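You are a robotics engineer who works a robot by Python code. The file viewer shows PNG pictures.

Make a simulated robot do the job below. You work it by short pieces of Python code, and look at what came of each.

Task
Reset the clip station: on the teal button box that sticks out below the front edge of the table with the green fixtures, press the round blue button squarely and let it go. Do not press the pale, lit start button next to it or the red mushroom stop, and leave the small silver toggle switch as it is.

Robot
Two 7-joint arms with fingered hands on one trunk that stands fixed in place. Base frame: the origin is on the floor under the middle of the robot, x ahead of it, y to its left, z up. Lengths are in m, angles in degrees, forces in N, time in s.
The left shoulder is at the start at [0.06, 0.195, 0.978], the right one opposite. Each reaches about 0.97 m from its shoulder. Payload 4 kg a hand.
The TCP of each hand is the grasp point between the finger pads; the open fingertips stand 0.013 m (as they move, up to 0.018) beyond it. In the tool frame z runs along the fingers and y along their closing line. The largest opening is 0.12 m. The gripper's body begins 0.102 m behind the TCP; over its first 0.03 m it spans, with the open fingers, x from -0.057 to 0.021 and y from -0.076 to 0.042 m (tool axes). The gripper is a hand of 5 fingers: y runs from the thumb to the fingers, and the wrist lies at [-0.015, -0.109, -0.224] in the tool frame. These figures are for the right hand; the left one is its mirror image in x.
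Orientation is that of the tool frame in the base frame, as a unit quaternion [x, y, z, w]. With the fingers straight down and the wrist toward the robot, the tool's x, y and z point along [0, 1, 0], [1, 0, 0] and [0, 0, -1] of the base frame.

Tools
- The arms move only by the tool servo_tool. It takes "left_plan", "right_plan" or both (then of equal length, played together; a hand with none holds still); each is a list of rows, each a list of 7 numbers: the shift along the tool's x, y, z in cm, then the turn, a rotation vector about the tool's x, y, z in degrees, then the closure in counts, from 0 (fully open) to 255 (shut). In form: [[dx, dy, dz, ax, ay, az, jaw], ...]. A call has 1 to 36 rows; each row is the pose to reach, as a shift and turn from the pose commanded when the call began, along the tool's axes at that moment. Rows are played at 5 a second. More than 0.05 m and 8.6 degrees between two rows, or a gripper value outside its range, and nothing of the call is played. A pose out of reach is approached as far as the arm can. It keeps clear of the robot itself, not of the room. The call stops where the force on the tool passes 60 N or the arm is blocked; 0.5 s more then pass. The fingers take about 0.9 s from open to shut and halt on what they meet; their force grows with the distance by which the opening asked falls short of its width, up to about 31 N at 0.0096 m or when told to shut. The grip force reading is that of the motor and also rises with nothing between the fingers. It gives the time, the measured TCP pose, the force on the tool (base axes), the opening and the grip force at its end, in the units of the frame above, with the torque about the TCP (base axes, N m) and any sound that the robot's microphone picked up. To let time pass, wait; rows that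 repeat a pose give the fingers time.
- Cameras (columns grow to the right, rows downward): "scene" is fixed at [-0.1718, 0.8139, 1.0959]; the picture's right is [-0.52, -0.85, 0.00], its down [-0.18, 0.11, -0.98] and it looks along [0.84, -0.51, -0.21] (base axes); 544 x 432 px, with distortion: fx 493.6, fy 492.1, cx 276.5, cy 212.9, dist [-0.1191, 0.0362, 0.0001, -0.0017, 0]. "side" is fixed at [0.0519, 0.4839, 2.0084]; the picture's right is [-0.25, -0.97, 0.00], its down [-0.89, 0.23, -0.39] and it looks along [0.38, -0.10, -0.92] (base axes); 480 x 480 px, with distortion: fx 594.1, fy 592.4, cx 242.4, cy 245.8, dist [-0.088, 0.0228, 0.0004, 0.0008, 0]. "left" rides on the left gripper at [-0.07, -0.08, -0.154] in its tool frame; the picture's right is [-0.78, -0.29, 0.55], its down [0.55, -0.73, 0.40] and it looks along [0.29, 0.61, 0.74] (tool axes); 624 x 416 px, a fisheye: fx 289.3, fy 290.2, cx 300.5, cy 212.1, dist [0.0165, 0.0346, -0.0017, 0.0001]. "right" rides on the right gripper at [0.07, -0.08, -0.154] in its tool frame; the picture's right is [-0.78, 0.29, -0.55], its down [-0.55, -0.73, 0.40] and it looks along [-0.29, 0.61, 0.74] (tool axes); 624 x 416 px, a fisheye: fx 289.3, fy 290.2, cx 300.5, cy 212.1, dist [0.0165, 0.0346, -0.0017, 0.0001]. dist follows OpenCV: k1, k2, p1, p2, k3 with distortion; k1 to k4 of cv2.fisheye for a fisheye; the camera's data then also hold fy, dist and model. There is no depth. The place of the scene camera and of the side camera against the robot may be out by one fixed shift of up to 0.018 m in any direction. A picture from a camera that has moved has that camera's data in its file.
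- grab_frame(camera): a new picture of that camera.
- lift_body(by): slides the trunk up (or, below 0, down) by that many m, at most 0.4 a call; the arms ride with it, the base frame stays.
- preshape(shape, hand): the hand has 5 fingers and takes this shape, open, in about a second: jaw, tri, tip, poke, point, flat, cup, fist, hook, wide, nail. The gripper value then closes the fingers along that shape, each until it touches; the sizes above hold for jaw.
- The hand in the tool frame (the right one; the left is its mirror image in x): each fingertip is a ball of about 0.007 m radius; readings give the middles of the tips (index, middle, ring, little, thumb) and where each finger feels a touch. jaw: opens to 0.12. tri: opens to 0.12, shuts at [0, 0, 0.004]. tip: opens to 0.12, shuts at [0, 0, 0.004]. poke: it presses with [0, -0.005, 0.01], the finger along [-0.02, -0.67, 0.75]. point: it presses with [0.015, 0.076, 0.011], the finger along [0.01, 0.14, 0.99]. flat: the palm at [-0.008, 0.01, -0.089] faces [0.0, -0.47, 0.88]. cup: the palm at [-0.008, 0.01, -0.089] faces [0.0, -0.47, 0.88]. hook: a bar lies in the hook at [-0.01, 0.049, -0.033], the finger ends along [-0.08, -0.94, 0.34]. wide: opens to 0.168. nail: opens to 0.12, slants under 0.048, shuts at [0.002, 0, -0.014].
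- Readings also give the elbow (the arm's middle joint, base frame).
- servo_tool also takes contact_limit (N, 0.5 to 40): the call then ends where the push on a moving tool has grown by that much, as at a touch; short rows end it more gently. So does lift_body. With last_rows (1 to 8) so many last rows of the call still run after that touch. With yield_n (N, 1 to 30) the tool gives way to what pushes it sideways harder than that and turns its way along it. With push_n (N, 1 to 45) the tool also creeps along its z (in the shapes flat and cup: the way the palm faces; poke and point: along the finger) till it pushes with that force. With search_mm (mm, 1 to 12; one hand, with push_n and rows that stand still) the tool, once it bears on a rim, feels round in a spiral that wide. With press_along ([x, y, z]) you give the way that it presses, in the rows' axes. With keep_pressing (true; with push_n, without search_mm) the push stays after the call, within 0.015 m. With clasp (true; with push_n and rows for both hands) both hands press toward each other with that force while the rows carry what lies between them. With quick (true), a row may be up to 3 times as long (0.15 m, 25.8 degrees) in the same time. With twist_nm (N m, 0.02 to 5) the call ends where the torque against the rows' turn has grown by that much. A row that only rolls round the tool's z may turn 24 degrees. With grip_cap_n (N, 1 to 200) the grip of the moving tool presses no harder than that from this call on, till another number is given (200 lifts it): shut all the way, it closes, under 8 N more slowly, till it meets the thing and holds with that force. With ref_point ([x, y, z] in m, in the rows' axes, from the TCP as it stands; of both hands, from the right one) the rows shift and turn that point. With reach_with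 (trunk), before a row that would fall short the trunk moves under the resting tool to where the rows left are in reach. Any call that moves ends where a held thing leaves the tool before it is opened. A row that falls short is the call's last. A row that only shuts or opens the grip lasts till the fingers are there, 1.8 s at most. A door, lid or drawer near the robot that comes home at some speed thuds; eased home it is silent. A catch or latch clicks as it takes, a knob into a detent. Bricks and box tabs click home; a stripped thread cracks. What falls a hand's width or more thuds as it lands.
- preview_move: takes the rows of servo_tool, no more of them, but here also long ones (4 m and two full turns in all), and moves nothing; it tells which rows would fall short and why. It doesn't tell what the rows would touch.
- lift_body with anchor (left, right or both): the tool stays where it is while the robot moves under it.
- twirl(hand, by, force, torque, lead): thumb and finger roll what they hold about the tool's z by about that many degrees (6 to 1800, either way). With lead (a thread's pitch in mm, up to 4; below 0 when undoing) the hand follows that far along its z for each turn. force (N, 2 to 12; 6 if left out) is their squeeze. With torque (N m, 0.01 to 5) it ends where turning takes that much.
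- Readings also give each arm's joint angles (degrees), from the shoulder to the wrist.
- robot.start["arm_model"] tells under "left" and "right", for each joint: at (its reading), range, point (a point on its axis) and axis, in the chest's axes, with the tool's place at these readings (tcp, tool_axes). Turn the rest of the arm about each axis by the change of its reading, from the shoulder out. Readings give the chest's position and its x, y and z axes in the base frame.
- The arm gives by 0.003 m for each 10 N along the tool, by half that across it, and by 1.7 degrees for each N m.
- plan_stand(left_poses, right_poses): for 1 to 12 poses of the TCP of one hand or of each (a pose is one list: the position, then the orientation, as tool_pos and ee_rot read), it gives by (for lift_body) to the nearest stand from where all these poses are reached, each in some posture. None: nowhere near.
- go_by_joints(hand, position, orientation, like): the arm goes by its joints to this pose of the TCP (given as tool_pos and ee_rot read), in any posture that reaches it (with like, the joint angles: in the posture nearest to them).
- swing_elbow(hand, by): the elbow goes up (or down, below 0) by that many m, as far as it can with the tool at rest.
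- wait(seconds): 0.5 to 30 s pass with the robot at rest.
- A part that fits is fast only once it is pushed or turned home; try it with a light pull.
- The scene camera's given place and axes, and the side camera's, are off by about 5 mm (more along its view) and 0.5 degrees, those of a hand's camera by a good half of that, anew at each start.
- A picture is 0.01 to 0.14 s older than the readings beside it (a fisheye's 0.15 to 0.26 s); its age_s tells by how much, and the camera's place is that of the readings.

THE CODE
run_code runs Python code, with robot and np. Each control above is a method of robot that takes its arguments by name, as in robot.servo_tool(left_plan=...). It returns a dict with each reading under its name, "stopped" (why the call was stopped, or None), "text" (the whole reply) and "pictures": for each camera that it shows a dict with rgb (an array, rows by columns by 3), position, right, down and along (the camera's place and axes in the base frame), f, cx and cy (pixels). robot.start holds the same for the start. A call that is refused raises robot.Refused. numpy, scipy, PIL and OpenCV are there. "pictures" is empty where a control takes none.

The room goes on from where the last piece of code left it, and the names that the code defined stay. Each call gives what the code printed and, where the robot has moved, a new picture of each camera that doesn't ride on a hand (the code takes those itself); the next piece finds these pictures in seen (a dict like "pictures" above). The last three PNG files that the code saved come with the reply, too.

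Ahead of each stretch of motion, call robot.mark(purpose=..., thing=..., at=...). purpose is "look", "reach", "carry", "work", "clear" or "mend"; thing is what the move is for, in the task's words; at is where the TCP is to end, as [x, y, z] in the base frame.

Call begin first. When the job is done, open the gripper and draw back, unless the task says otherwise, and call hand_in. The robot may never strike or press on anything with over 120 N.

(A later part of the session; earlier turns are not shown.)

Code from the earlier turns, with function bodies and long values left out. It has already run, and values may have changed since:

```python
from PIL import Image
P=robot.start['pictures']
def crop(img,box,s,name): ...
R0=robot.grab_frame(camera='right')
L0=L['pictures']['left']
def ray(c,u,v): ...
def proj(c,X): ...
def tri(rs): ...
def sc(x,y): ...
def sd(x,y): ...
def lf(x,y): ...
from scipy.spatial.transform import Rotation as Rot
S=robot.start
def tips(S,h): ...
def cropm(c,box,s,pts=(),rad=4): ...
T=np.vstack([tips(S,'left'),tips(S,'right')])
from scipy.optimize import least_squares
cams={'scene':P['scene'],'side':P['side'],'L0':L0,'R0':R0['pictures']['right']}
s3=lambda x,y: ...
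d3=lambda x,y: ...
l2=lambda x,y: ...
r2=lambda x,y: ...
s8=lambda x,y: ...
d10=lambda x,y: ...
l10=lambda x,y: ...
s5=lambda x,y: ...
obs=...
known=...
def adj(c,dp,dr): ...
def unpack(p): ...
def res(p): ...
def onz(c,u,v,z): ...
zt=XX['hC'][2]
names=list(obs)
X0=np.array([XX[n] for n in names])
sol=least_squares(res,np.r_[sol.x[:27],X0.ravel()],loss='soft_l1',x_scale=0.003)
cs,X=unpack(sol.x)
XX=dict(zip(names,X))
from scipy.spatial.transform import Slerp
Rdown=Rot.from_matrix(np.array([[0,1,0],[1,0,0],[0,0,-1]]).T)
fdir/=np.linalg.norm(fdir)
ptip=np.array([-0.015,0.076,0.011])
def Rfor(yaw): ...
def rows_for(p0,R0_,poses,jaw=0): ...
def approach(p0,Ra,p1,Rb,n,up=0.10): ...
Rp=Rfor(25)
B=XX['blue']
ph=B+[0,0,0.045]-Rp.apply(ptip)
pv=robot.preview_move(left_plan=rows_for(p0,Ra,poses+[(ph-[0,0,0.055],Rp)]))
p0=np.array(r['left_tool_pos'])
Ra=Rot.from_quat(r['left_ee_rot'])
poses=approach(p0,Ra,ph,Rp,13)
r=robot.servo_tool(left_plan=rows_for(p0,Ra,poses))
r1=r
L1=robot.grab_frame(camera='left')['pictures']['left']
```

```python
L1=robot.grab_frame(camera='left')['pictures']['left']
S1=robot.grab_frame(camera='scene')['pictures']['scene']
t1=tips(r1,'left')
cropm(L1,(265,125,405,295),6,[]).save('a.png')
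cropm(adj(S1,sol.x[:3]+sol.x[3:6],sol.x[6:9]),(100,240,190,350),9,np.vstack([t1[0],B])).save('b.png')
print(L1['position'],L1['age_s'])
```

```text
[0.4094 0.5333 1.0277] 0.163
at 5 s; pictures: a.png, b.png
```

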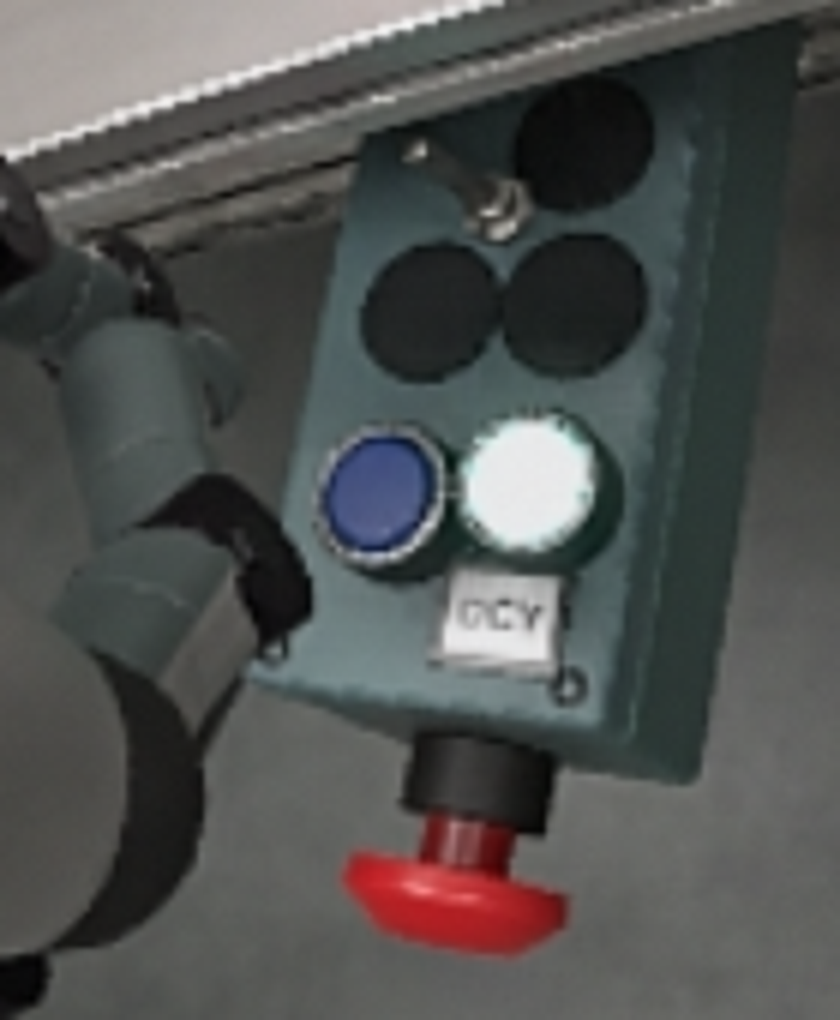

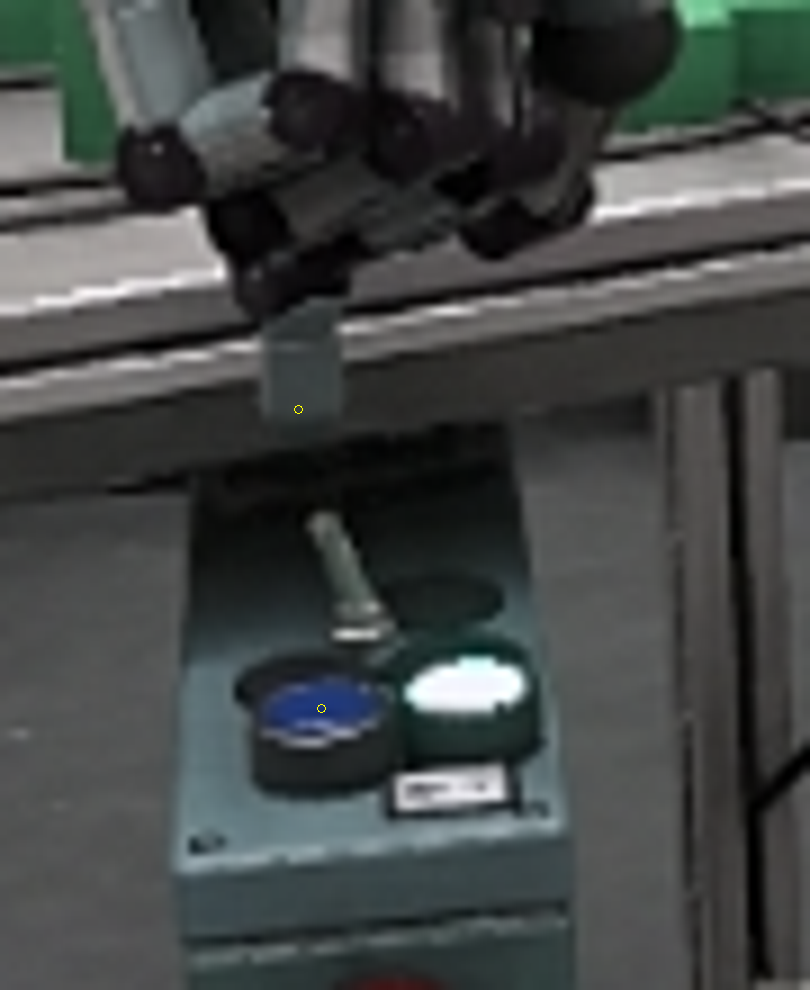

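```python
m6=lambda x,y:('L1',265+x/6-.5,125+y/6-.5)
cams['L1']=L1
for n,p in {'blue':(379,491),'white':(528,484),'FL':(245,682),'FR':(603,726),'BR':(697,784),'k1':(432,312),'k2':(574,305),'k3':(584,142),'togt':(418,152)}.items(): obs[n].append(m6(*p))
obs['hC'].append(('L1',662/2-.5,211/2-.5))
known2=known+[(t1[0],m6(190,368)),(t1[0],('scene',100+302/9-.5,240+402/9-.5))]
def unpack(p):
    sh=p[:3];cs={}
    for i,k in enumerate(['scene','side','L0','R0']):
        q=p[3+6*i:9+6*i]
        cs[k]=adj(cams[k],q[:3]+(sh if i<2 else 0),q[3:])
    M=lambda c:np.array([c['right'],c['down'],c['along']]).T
    D=M(L1)@M(L0).T;q=p[15:21]
    cs['L1']=adj(L1,D@q[:3]+p[27:30],D@q[3:]+p[30:33])
    return cs,p[33:].reshape(-1,3)
def res(p):
    cs,X=unpack(p);r=list(p[:3]/0.01)+list(p[27:30]/0.0007)+list(p[30:33]/0.002)
    for i in range(4):
        q=p[3+6*i:9+6*i];f=1 if i<2 else .6
        r+=list(q[:3]/(0.004*f))+list(q[3:]/(np.radians(.35)*f))
    for n,x in zip(names,X):
        for c,u,v in obs[n]: r+=list((proj(cs[c],x)[0]-[u,v])/0.4)
    for x,(c,u,v) in known2: r+=list((proj(cs[c],x)[0]-[u,v])/1.2)
    return np.array(r)
sol2=least_squares(res,np.r_[sol.x[:27],np.zeros(6),sol.x[27:]],loss='soft_l1',x_scale=0.003)
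cs,X=unpack(sol2.x);XX=dict(zip(names,X))
print(sol2.cost,sol2.x[:3]);print(sol2.x[3:33].reshape(5,6))
for n in('blue','white','FL','FR','BR','k1','k2','k3','togt','hC'):print(n,XX[n],[np.round(proj(cs[c],XX[n])[0]-[u,v],1).tolist() for c,u,v in obs[n]])
for x,(c,u,v) in known2[-2:]: print(proj(cs[c],x)[0]-[u,v])
for p in [(323,505),(436,478),(370,549),(390,435)]:
    c,u,v=m6(*p);print(onz(cs[c],u,v,XX['blue'][2])-XX['blue'])
```

```text
18.791134694818833 [-0.0088 -0.001   0.0038]
[[-0.0015 -0.0008  0.0005 -0.0008  0.0047  0.0023]
 [ 0.0003  0.0006  0.0001  0.0045  0.0044  0.0011]
 [ 0.002   0.001  -0.0029 -0.0026  0.0001 -0.0028]
 [-0.0023 -0.0015  0.0049 -0.0009 -0.0008  0.0004]
 [-0.0004  0.0008  0.0001  0.001   0.0002  0.0006]]
blue [0.5045 0.641  0.7941] [[-0.2, -0.0], [0.1, -0.1], [-0.1, -0.4], [0.0, 0.3]]
white [0.5013 0.6167 0.7941] [[0.4, 0.1], [0.1, 0.1], [0.1, -0.1], [-0.3, -0.1]]
FL [0.4812 0.6723 0.7817] [[-0.1, -0.2], [-0.2, -0.1], [0.4, 0.2], [0.1, 0.0]]
FR [0.4658 0.6117 0.7811] [[-0.1, 0.0], [-0.1, -0.2], [0.2, -0.7], [-0.1, 0.3]]
BR [0.4663 0.6124 0.7244] [[-0.1, -0.1], [0.1, 0.0], [0.2, 0.3], [-0.0, -0.1]]
k1 [0.539  0.6348 0.7833] [[0.1, 0.0], [0.0, 0.4], [0.0, -0.2]]
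k2 [0.5339 0.6099 0.7835] [[-0.0, -0.0], [-0.0, -0.1], [0.0, 0.0]]
k3 [0.5624 0.6047 0.7848] [[0.1, 0.1], [-0.2, 0.0], [0.0, -0.0]]
togt [0.5547 0.6256 0.807 ] [[0.1, 0.1], [-0.2, 0.3], [0.0, -0.1]]
hC [0.5609 0.6037 0.8606] [[-0.1, 0.1], [0.3, 0.2], [-0.2, -0.2], [-0.1, 0.0]]
[0.7743 1.2632]
[-0.5315 -0.0622]
[-0.0002  0.0098  0.    ]
[ 0.0005 -0.0097  0.    ]
[-0.0089  0.0019  0.    ]
[ 0.0092 -0.0023  0.    ]
at 5 s; pictures: none, as the robot has not moved
```

```python
B=np.array([0.5043,0.641,0.7942])
tipc=np.array([-0.0143,0.0758,0.0038])
ptouch=B+[0,0,0.007]-Rp.apply(tipc)
print(ph,ptouch)
zs=list(np.linspace(ph[2],ptouch[2]+0.008,9)[1:])+[ptouch[2]+0.0045]+list(ptouch[2]+0.002-0.0015*np.arange(0,11))
poses=[]
for i,z in enumerate(zs):
    a=min(1,(i+1)/5)
    poses.append((np.r_[ph[:2]*(1-a)+ptouch[:2]*a,z],Rp))
robot.mark(purpose='work',thing='round blue button',at=[float(v) for v in ptouch-[0,0,0.005]])
r=robot.servo_tool(left_plan=rows_for(ph,Rp,poses),contact_limit=10)
r2_=r
print(r['stopped']);print(r['text']);print(tips(r,'left')[0])
L2=robot.grab_frame(camera='left')['pictures']['left']
S2=robot.grab_frame(camera='scene')['pictures']['scene']
cropm(L2,(250,100,390,270),6,[]).save('a.png')
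cropm(S2,(100,270,190,380),9,[]).save('b.png')
```

```text
[0.4305 0.6237 0.8629] [0.4308 0.6224 0.8157]
stopped in row 20 (left hand): the force on the tool changed by as much as was asked; the commanded pose now lies on the row's line, as far along as the tool got
time: 9.5
left_tool_pos: [0.4347, 0.6217, 0.8103]
left_ee_rot: [0.539, 0.84, -0.049, -0.037]
left_ft_force: [-0.4, -0.7, 3.2]
left_torque: [0.02, -0.2, -0.04]
left_opening: 0.1142
left_grasp_force: 0.0
left_shape: point
left_fingertips: [[-0.0151, 0.0741, 0.0032], [0.0094, -0.0106, -0.069], [0.0244, -0.0129, -0.075], [0.0363, -0.0121, -0.0804], [-0.02, 0.046, -0.0296]]
left_touch: [[-0.0157, 0.0792, 0.0091], -, -, -, -]
left_joint angles: [22.8, 16.9, -23.6, 100.7, 9.3, 21.6, -30.7]
left_elbow: [0.1774, 0.3709, 1.2624]
right_tool_pos: [0.4834, 0.0758, 1.1019]
right_ee_rot: [0.707, 0.707, -0.001, 0.0]
right_ft_force: [0.1, 0.5, -0.1]
right_torque: [0.04, -0.02, -0.02]
right_opening: 0.1198
right_grasp_force: 0.2
right_shape: jaw
right_fingertips: [[0.0063, 0.0667, 0.0051], [-0.0107, 0.0671, 0.0053], [-0.028, 0.0681, -0.0002], [-0.0432, 0.0691, -0.0178], [0.0008, -0.0676, 0.0021]]
right_joint angles: [-46.0, 15.7, -3.7, 87.9, 138.8, -64.5, -129.8]
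right_elbow: [0.1524, -0.2207, 1.318]
left joints allow a turn about the tool's z of: [130.0, -170.0]
trunk travel left (down, up): [-0.4, 0.19]
chest position: [0.0013, 0.0015, 0.9772]
chest axes: [[1.0, -0.0001, -0.0012], [0.0001, 1.0, -0.0011], [0.0012, 0.0011, 1.0]]
heard: click
stopped in row 20 (left hand): the force on the tool changed by as much as was asked; the commanded pose now lies on the row's line, as far along as the tool got
[0.5075 0.6385 0.7979]
at 10 s; pictures: scene, side, a.png, b.png
```

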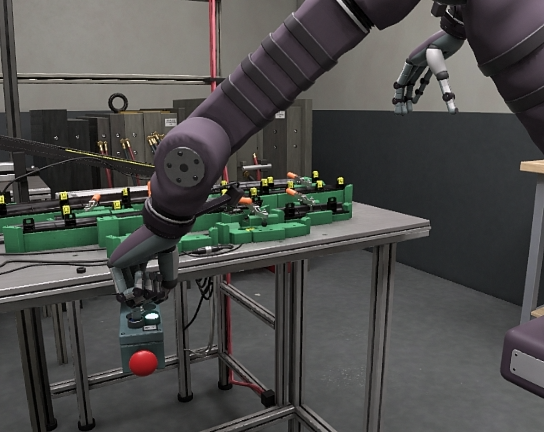

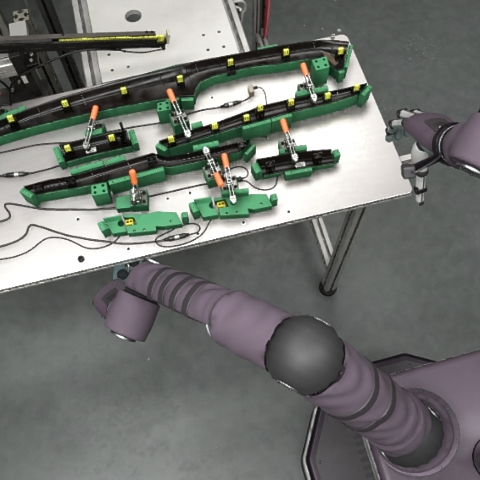

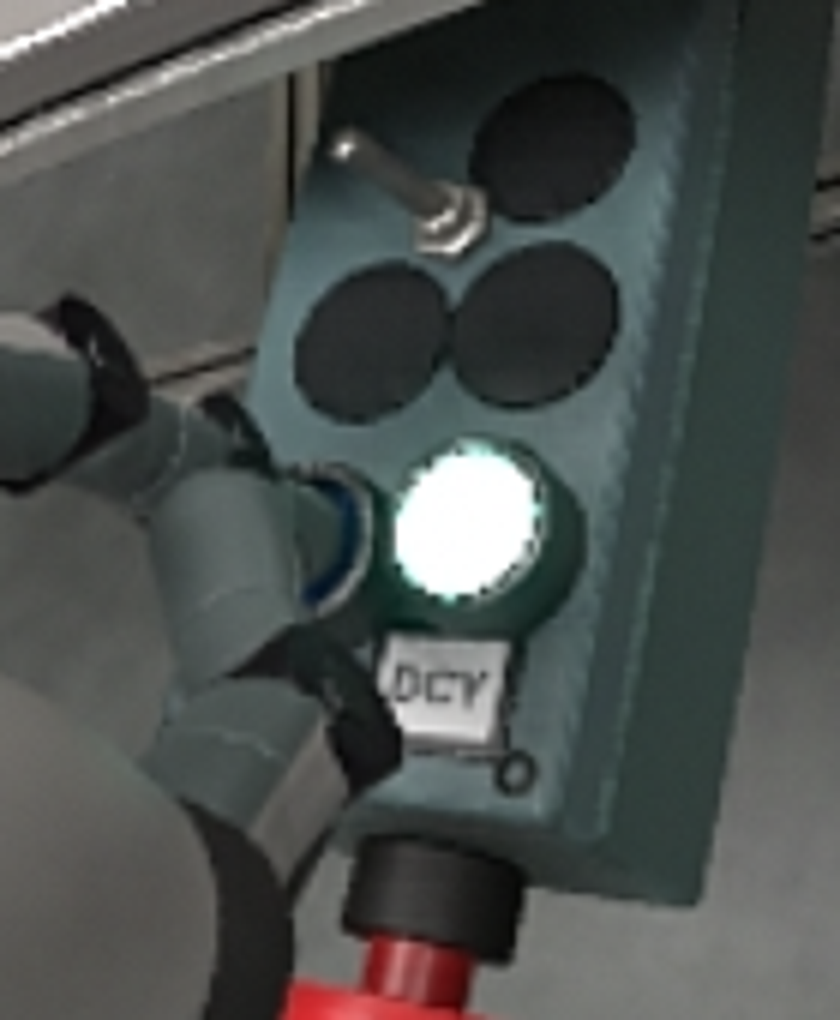

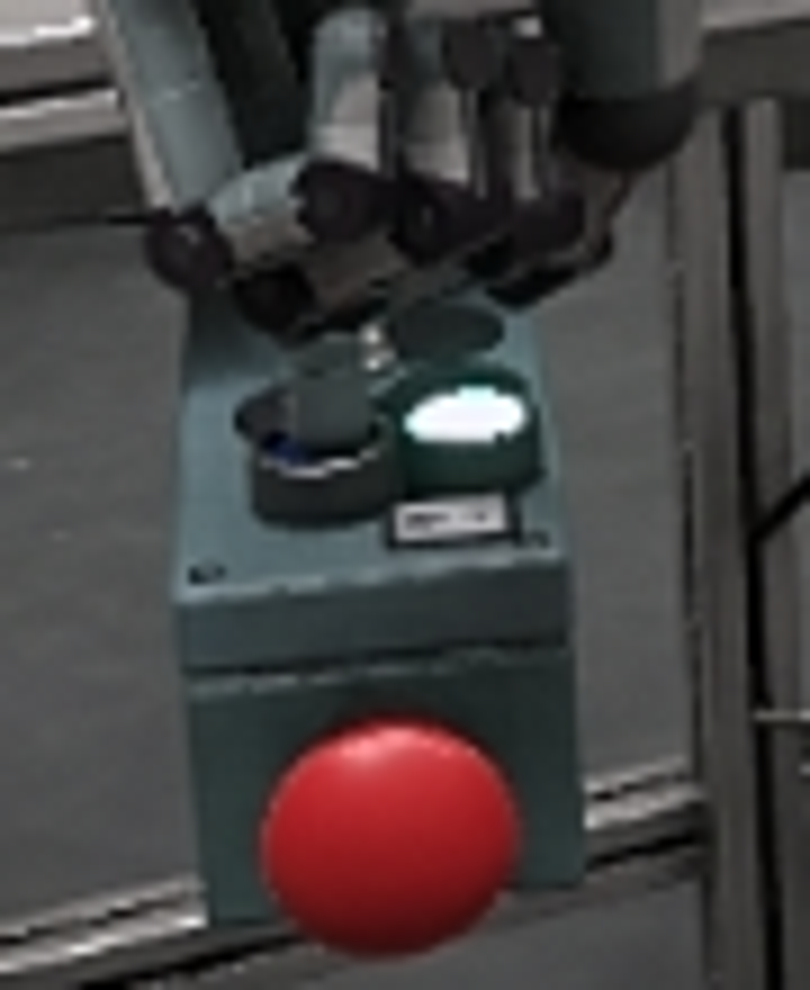

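```python
pc=np.r_[ptouch[:2],0.8103]
off=[(0,0,0.005),(0,0,0.016),(0,0,0.035),(-0.003,-0.002,0.06),(-0.012,-0.007,0.09),(-0.027,-0.016,0.118),(-0.044,-0.026,0.14),(-0.056,-0.033,0.154),(-0.06,-0.035,0.158)]
poses=[(pc+np.array(o),Rp) for o in off]
robot.mark(purpose='clear',thing='round blue button',at=[float(v) for v in poses[-1][0]])
r=robot.servo_tool(left_plan=rows_for(pc,Rp,poses))
print(r['stopped']);print(r['text']);print(tips(r,'left')[0])
L3=robot.grab_frame(camera='left')['pictures']['left']
S3=robot.grab_frame(camera='scene')['pictures']['scene']
u,v=proj(L3,B)[0].astype(int)
cropm(L3,(u-40,v-55,u+60,v+65),8,[]).save('a.png')
a=cropm(P['scene'],(105,280,180,385),8);b=cropm(S3,(105,280,180,385),8)
im=Image.new('RGB',(a.width*2,a.height));im.paste(a,(0,0));im.paste(b,(a.width,0));im.save('b.png')
```

```text
None
time: 12.6
left_tool_pos: [0.3702, 0.5856, 0.9667]
left_ee_rot: [0.537, 0.841, -0.057, -0.043]
left_ft_force: [0.1, 0.0, 0.1]
left_torque: [-0.02, 0.02, -0.03]
left_opening: 0.1142
left_grasp_force: 0.0
left_shape: point
left_fingertips: [[-0.0152, 0.0746, 0.0037], [0.0094, -0.0106, -0.069], [0.0244, -0.0129, -0.075], [0.0363, -0.0121, -0.0804], [-0.02, 0.046, -0.0296]]
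left_joint angles: [8.1, -9.1, -27.1, 109.0, -19.7, 39.6, -5.7]
left_elbow: [0.0347, 0.3288, 1.3022]
right_tool_pos: [0.4831, 0.0757, 1.1021]
right_ee_rot: [0.707, 0.707, -0.001, 0.0]
right_ft_force: [0.0, 0.3, 0.6]
right_torque: [0.0, 0.0, -0.01]
right_opening: 0.1198
right_grasp_force: 0.0
right_shape: jaw
right_fingertips: [[0.0063, 0.0667, 0.0051], [-0.0107, 0.0671, 0.0053], [-0.028, 0.0681, -0.0002], [-0.0432, 0.0691, -0.0178], [0.0008, -0.0676, 0.0021]]
right_joint angles: [-46.0, 15.6, -3.7, 88.0, 138.8, -64.5, -129.8]
right_elbow: [0.1521, -0.2206, 1.3187]
left joints allow a turn about the tool's z of: [110.0, -170.0]
trunk travel left (down, up): [-0.4, 0.19]
chest position: [0.001, 0.0015, 0.9773]
chest axes: [[1.0, 0.0, -0.0009], [0.0, 1.0, -0.0012], [0.0009, 0.0012, 1.0]]
[0.4431 0.6027 0.9523]
at 13 s; pictures: scene, side, a.png, b.png
```

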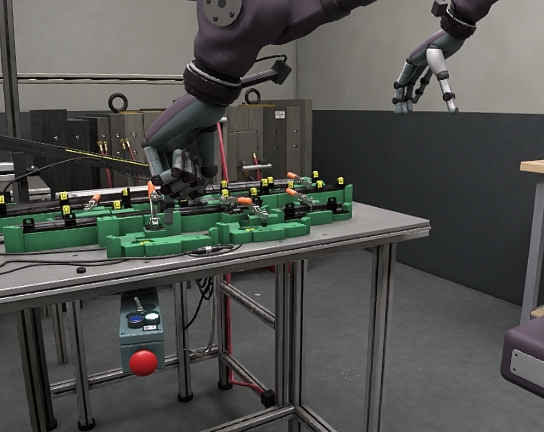

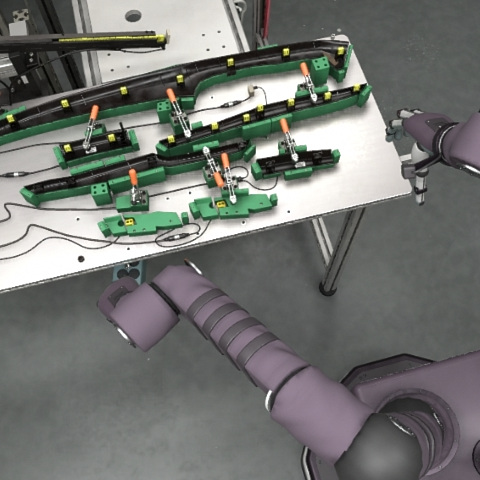

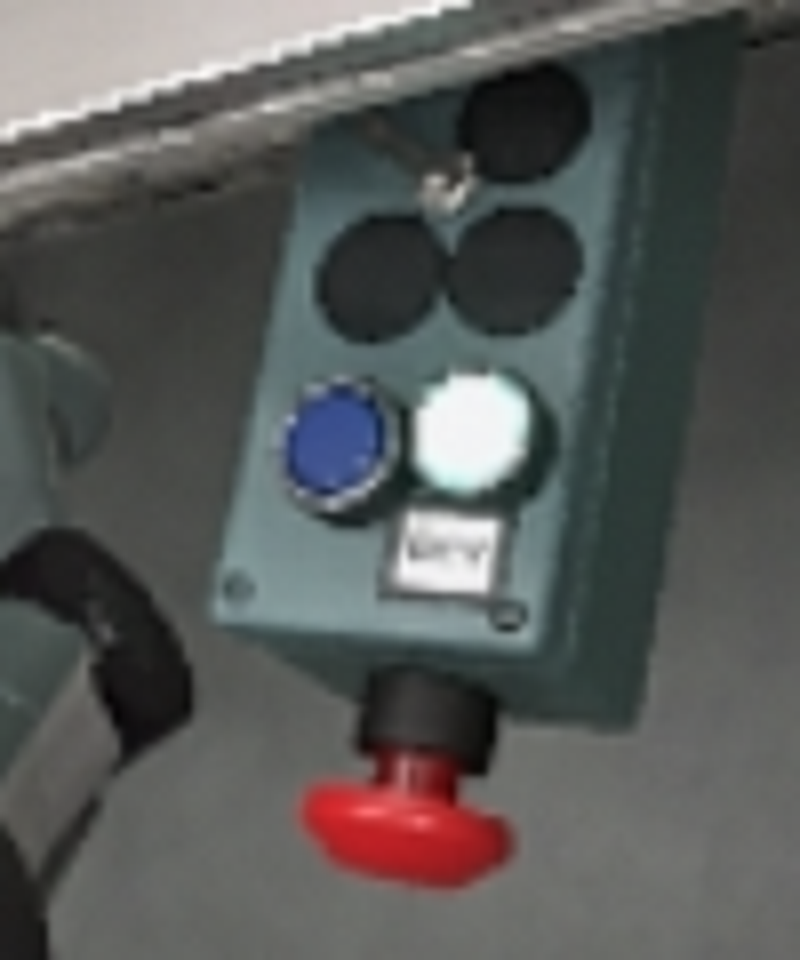

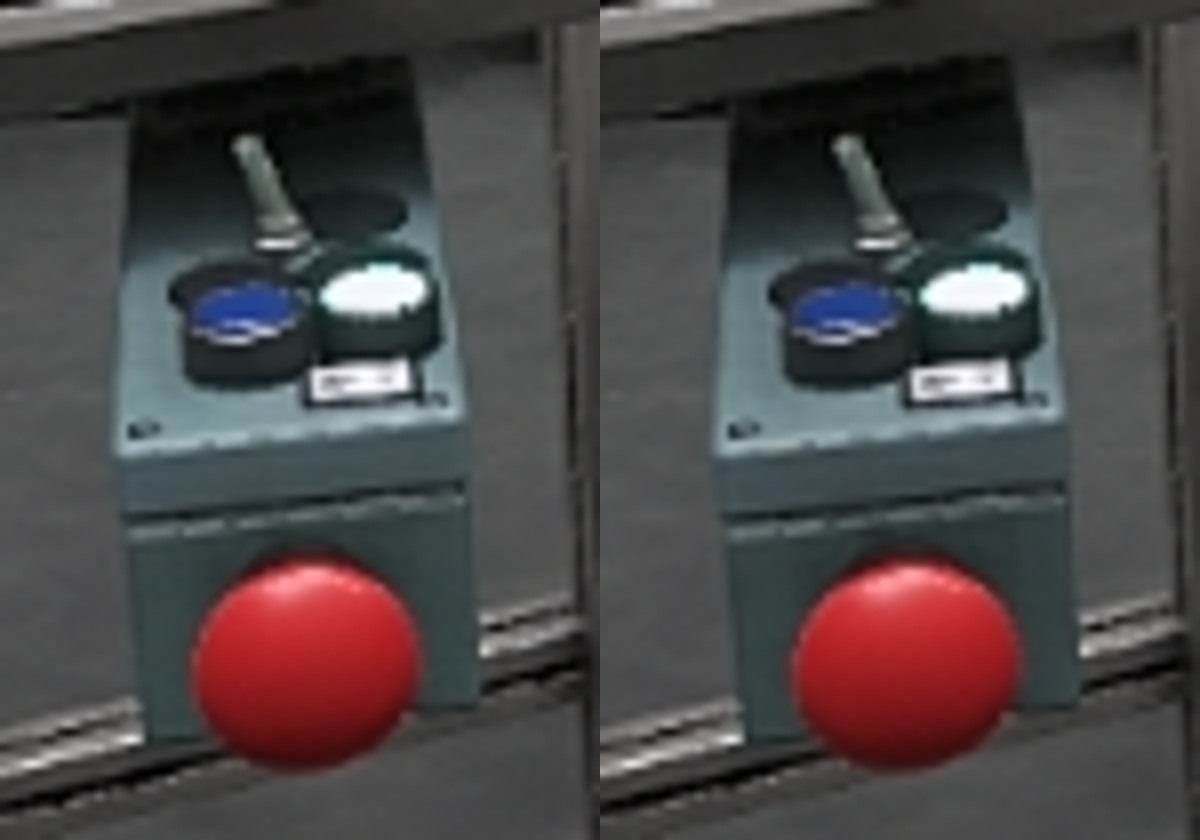

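Request:
hand_in()

```text
Handed in.
```

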